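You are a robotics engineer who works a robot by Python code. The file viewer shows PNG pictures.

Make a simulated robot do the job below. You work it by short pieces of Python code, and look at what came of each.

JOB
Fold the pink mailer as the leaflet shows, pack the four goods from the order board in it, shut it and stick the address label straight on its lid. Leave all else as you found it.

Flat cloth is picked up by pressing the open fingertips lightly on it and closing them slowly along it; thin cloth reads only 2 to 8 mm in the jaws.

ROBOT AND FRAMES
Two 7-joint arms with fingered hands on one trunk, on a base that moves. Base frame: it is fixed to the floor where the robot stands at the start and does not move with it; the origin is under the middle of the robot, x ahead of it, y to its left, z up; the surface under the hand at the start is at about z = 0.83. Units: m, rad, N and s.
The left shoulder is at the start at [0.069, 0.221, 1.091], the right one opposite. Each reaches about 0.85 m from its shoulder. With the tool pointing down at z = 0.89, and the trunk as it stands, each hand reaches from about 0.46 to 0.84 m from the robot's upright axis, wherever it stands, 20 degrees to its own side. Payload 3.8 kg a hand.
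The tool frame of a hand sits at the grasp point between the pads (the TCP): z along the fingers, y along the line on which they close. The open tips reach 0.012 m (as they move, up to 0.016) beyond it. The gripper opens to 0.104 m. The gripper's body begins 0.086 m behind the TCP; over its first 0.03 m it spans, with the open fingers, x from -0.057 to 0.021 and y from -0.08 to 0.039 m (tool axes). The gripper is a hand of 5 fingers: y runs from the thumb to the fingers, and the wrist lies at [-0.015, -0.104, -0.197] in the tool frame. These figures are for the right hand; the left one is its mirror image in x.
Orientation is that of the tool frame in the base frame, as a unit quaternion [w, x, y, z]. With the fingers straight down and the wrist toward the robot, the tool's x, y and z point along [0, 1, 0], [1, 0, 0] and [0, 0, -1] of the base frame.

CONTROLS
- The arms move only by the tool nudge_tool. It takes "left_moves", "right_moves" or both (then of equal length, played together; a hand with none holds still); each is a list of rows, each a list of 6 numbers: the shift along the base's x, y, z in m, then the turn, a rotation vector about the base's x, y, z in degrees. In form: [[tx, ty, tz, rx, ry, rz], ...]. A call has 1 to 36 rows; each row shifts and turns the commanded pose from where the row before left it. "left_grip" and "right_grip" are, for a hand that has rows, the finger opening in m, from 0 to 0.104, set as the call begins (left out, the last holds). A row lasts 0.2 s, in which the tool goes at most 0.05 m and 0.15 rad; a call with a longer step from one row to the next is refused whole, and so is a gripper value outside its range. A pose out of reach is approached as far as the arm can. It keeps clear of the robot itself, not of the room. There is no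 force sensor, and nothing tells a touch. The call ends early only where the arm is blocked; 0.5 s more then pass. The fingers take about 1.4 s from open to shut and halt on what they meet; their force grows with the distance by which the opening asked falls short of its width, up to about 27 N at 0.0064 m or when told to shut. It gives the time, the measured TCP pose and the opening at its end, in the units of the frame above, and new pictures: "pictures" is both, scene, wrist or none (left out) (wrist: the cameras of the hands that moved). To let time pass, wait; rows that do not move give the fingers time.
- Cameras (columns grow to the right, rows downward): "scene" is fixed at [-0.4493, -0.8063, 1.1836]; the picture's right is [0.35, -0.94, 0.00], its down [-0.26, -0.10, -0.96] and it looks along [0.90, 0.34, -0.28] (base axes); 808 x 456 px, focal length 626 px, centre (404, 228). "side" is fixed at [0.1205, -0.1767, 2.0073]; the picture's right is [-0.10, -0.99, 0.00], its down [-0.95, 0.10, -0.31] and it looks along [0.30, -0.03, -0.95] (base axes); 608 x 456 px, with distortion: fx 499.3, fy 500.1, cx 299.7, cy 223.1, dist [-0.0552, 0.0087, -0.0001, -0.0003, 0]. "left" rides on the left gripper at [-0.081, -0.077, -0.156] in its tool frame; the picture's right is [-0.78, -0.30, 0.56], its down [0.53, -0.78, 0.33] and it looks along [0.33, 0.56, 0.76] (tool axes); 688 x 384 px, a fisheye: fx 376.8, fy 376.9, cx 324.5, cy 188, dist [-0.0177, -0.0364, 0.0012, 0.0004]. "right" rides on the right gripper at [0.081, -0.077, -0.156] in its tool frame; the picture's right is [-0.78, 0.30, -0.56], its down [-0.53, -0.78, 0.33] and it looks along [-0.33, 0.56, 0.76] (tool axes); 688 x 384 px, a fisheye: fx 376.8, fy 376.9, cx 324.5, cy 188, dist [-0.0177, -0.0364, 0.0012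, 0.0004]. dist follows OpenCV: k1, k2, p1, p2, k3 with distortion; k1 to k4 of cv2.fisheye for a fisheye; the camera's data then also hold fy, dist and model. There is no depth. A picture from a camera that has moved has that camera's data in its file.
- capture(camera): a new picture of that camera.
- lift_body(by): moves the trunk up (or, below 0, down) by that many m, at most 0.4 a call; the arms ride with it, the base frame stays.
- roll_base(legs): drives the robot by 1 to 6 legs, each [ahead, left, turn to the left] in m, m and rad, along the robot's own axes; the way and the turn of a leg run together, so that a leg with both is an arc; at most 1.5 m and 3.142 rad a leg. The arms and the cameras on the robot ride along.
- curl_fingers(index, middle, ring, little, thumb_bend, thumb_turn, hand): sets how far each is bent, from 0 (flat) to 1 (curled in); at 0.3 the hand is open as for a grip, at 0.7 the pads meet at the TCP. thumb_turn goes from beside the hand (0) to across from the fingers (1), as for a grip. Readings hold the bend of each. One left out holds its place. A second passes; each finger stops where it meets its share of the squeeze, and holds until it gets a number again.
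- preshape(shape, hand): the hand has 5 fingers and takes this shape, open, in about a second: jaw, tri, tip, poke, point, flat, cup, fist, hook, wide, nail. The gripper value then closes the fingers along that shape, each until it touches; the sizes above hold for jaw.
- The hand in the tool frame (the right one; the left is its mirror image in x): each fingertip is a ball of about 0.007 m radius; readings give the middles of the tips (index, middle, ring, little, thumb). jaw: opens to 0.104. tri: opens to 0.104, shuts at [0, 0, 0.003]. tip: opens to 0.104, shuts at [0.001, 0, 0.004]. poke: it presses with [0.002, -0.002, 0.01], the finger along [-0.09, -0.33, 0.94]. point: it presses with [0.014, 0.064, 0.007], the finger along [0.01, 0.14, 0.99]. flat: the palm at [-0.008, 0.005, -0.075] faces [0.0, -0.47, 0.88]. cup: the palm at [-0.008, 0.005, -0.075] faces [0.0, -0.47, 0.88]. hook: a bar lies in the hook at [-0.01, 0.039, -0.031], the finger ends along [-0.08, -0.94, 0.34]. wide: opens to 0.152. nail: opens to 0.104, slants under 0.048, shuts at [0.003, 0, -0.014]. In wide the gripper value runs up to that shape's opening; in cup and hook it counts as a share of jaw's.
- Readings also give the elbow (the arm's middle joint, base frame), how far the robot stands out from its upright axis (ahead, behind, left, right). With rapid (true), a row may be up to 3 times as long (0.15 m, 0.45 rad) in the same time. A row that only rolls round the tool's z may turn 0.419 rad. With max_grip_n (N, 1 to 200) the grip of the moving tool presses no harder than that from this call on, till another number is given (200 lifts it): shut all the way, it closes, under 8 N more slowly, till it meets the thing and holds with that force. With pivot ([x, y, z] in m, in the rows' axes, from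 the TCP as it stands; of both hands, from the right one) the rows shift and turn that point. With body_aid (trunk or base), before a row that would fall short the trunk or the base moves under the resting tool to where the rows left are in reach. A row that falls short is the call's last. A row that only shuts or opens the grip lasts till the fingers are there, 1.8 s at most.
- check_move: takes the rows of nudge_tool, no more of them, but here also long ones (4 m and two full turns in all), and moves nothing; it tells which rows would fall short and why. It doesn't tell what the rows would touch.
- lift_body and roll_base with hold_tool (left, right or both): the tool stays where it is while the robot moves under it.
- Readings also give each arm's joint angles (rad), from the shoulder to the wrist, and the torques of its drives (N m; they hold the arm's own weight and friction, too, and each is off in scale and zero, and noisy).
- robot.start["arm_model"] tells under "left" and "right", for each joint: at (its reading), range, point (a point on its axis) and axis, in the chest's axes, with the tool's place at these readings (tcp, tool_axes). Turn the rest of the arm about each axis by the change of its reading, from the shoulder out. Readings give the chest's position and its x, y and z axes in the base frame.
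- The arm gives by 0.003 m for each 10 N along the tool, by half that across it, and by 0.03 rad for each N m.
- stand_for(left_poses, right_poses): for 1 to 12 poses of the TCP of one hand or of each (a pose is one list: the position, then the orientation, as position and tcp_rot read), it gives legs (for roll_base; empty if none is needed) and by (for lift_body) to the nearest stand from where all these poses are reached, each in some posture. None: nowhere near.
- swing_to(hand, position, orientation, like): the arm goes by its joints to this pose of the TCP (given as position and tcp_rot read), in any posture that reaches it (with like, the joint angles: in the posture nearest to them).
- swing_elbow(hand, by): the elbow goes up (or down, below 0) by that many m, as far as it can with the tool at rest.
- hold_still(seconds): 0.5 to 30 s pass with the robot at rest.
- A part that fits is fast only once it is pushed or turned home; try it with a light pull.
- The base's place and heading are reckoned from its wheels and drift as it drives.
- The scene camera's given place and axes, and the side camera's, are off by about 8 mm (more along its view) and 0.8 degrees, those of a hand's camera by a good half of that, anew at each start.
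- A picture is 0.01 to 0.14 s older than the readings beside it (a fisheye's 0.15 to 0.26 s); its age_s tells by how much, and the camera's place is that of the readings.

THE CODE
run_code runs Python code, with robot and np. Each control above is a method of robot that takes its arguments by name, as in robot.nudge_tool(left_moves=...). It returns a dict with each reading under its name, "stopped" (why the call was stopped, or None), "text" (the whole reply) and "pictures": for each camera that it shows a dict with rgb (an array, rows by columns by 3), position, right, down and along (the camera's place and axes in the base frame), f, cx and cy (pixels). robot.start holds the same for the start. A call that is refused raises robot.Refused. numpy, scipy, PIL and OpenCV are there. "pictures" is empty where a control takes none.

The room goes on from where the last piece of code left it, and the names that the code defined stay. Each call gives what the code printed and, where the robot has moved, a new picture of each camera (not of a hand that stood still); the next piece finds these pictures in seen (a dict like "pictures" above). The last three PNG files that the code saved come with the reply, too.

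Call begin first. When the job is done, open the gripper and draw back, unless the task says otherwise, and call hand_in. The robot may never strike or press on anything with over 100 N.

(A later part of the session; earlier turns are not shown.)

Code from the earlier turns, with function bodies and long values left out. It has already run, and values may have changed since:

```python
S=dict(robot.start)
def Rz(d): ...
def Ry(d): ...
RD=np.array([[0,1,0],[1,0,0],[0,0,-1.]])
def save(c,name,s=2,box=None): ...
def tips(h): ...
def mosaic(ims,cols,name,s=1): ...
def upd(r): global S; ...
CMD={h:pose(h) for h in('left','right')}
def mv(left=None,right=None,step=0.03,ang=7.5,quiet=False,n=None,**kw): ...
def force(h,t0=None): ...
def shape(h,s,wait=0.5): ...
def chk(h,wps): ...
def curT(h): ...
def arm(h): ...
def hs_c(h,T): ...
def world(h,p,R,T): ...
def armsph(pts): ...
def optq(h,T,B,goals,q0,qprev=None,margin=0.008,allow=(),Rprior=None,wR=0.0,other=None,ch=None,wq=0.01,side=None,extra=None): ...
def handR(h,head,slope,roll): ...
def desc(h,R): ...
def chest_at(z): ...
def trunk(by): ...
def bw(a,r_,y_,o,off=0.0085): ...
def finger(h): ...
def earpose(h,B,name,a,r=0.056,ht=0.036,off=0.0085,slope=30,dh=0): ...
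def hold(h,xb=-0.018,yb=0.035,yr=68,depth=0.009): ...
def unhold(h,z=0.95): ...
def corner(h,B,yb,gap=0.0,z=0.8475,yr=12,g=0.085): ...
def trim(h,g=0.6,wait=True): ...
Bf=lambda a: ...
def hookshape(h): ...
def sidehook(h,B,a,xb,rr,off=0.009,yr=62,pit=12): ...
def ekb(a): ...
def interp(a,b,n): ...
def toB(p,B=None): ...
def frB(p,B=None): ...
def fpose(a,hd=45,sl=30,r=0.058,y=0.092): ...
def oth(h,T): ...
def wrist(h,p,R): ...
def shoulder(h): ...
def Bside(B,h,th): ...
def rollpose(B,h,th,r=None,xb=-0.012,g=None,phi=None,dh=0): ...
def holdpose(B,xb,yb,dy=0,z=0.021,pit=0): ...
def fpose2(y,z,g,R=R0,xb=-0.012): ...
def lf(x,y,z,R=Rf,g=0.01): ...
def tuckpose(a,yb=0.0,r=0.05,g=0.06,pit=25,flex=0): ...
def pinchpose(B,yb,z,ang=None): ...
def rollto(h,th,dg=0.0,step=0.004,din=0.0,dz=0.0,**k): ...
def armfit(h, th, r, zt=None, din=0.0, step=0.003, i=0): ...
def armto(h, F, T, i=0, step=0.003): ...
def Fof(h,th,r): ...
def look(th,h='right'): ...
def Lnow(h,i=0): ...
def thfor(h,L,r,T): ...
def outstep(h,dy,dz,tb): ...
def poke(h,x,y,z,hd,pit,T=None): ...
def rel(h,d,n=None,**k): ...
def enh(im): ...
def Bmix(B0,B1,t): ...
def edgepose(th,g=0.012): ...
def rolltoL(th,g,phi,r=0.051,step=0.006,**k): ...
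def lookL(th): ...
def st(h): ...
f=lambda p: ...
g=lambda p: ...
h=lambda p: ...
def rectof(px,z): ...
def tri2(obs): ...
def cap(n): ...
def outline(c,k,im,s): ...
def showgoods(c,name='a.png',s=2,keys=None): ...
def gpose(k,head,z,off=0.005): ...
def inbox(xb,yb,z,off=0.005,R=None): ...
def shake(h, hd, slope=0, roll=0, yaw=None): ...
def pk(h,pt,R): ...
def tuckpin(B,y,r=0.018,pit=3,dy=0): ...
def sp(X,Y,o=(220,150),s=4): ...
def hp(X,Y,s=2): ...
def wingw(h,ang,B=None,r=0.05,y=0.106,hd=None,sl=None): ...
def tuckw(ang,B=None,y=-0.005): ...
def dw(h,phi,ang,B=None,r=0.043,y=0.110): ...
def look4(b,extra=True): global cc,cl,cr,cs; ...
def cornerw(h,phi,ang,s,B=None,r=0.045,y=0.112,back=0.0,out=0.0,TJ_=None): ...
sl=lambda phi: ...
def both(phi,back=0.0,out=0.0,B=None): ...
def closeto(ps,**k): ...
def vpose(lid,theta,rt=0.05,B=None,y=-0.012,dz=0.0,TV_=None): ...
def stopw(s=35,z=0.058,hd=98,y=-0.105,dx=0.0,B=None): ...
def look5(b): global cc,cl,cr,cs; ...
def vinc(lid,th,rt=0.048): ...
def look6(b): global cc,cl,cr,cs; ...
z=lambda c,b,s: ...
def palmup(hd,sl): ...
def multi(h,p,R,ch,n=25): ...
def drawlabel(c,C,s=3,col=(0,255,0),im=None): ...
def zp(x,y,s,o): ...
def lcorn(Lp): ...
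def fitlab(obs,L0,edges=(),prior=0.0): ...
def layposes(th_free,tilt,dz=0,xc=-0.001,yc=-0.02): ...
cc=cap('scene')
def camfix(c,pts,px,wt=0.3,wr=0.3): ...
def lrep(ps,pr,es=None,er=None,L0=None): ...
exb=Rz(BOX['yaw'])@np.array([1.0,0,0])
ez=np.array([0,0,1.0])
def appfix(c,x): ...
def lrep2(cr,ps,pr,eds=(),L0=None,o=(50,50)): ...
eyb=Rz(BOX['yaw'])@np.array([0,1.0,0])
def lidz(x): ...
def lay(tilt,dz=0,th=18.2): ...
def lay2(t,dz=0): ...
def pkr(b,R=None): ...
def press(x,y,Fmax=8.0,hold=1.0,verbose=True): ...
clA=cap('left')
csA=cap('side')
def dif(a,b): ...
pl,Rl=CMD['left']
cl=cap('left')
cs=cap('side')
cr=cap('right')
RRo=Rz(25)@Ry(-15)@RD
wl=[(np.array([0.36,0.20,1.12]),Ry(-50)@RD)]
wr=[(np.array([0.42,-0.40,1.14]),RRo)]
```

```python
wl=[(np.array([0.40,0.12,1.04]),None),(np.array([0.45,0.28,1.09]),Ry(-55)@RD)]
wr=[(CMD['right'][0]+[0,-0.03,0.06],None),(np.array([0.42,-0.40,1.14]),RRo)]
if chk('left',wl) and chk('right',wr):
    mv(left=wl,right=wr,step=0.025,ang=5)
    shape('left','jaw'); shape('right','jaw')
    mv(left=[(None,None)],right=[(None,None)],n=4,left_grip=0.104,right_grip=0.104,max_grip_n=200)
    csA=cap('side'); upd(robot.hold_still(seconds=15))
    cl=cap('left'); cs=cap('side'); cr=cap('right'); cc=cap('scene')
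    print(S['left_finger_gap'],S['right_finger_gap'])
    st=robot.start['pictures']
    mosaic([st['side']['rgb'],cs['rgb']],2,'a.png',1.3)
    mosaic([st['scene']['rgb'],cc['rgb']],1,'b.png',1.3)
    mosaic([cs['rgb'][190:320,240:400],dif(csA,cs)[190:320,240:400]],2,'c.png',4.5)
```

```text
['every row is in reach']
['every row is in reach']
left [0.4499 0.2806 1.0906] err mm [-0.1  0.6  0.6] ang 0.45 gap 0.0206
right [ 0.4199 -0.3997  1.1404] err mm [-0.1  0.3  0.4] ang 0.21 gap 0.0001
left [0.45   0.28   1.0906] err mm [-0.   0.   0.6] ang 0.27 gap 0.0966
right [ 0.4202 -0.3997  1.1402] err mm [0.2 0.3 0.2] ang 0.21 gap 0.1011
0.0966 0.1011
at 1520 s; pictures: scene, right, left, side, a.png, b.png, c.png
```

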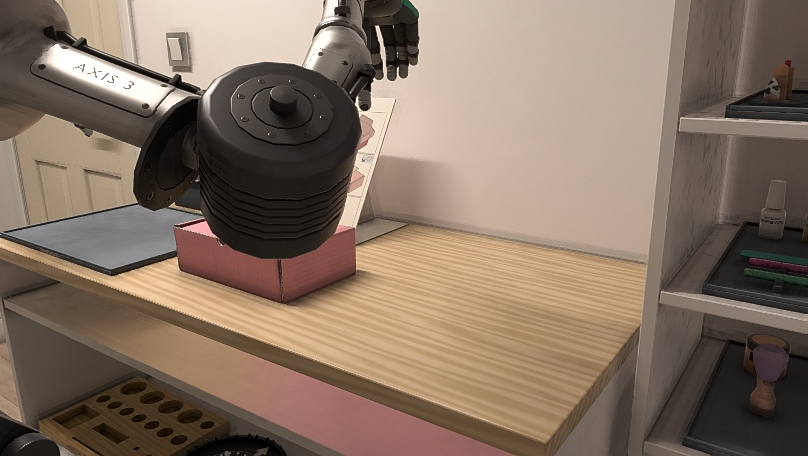

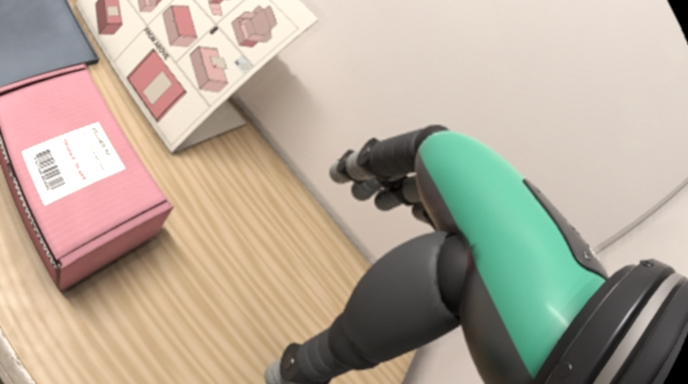

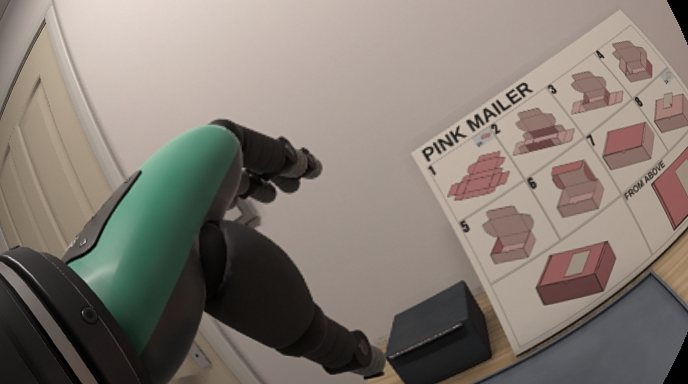

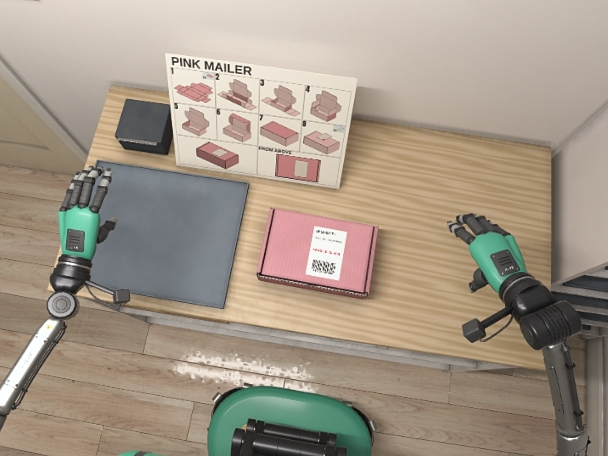

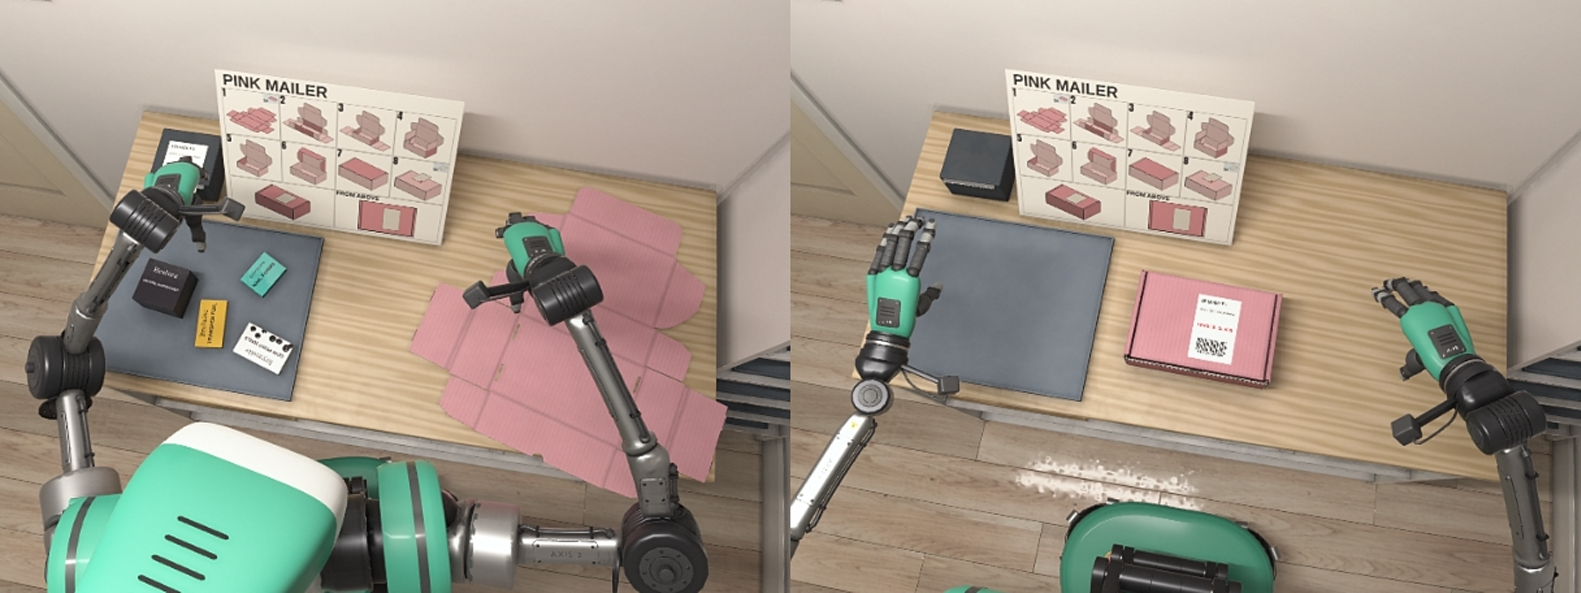

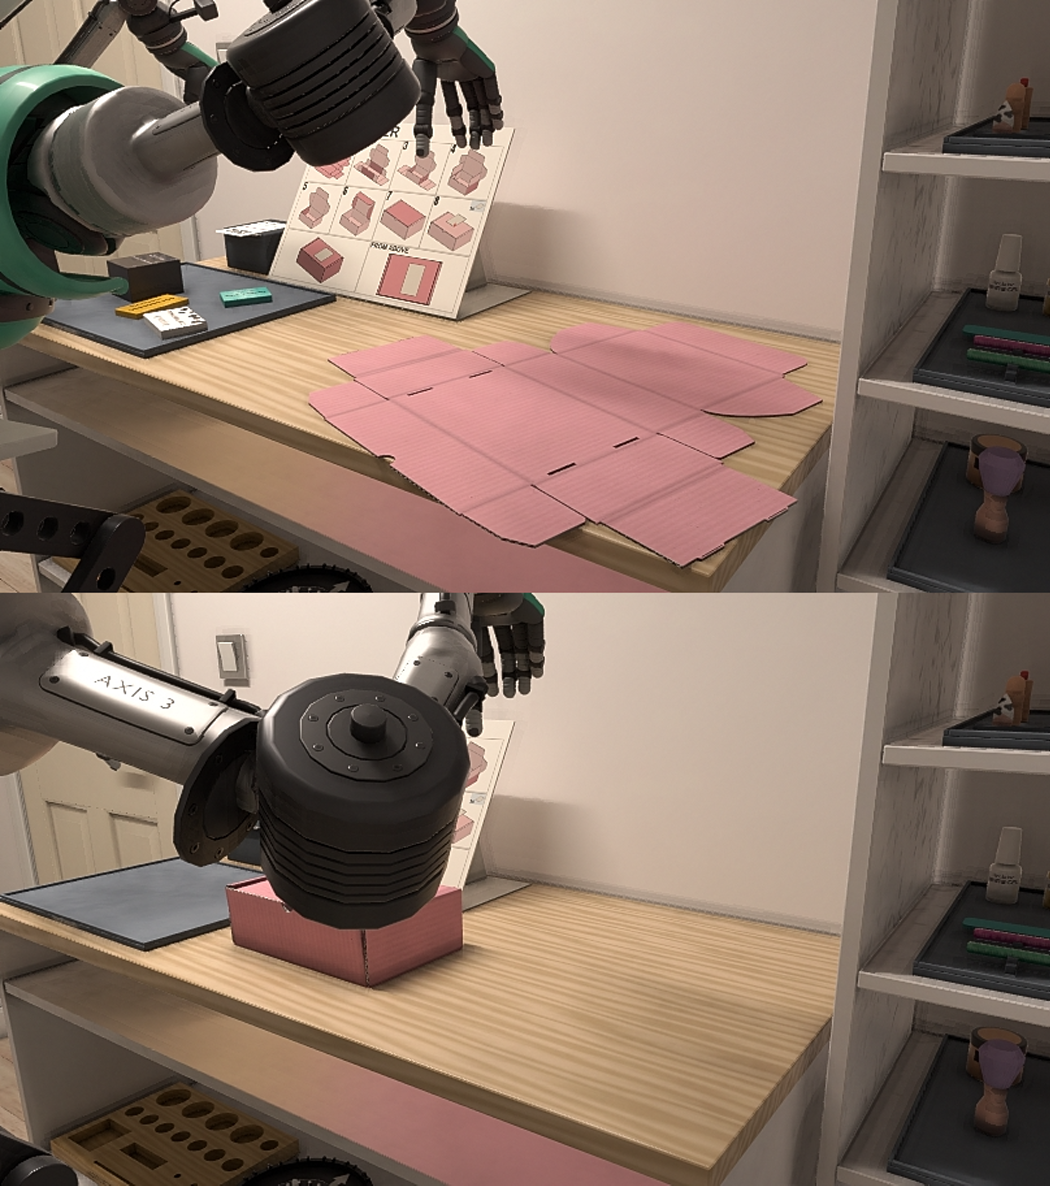

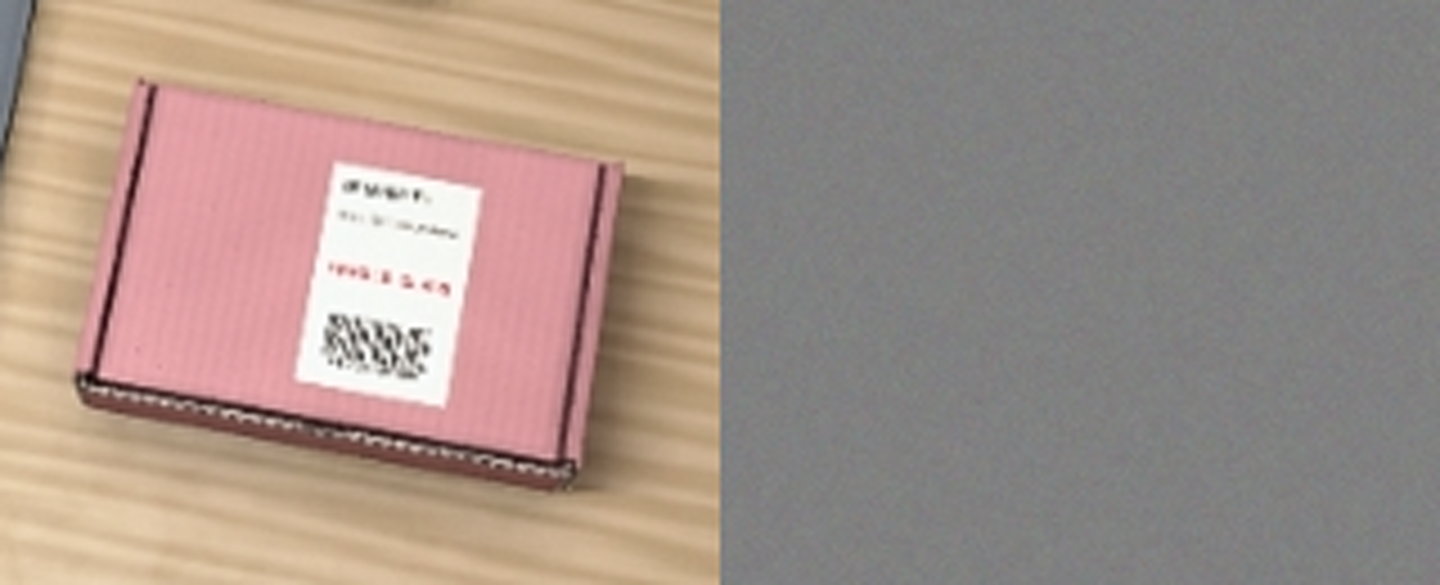

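Request:
hand_in()

```text
Handed in.
```

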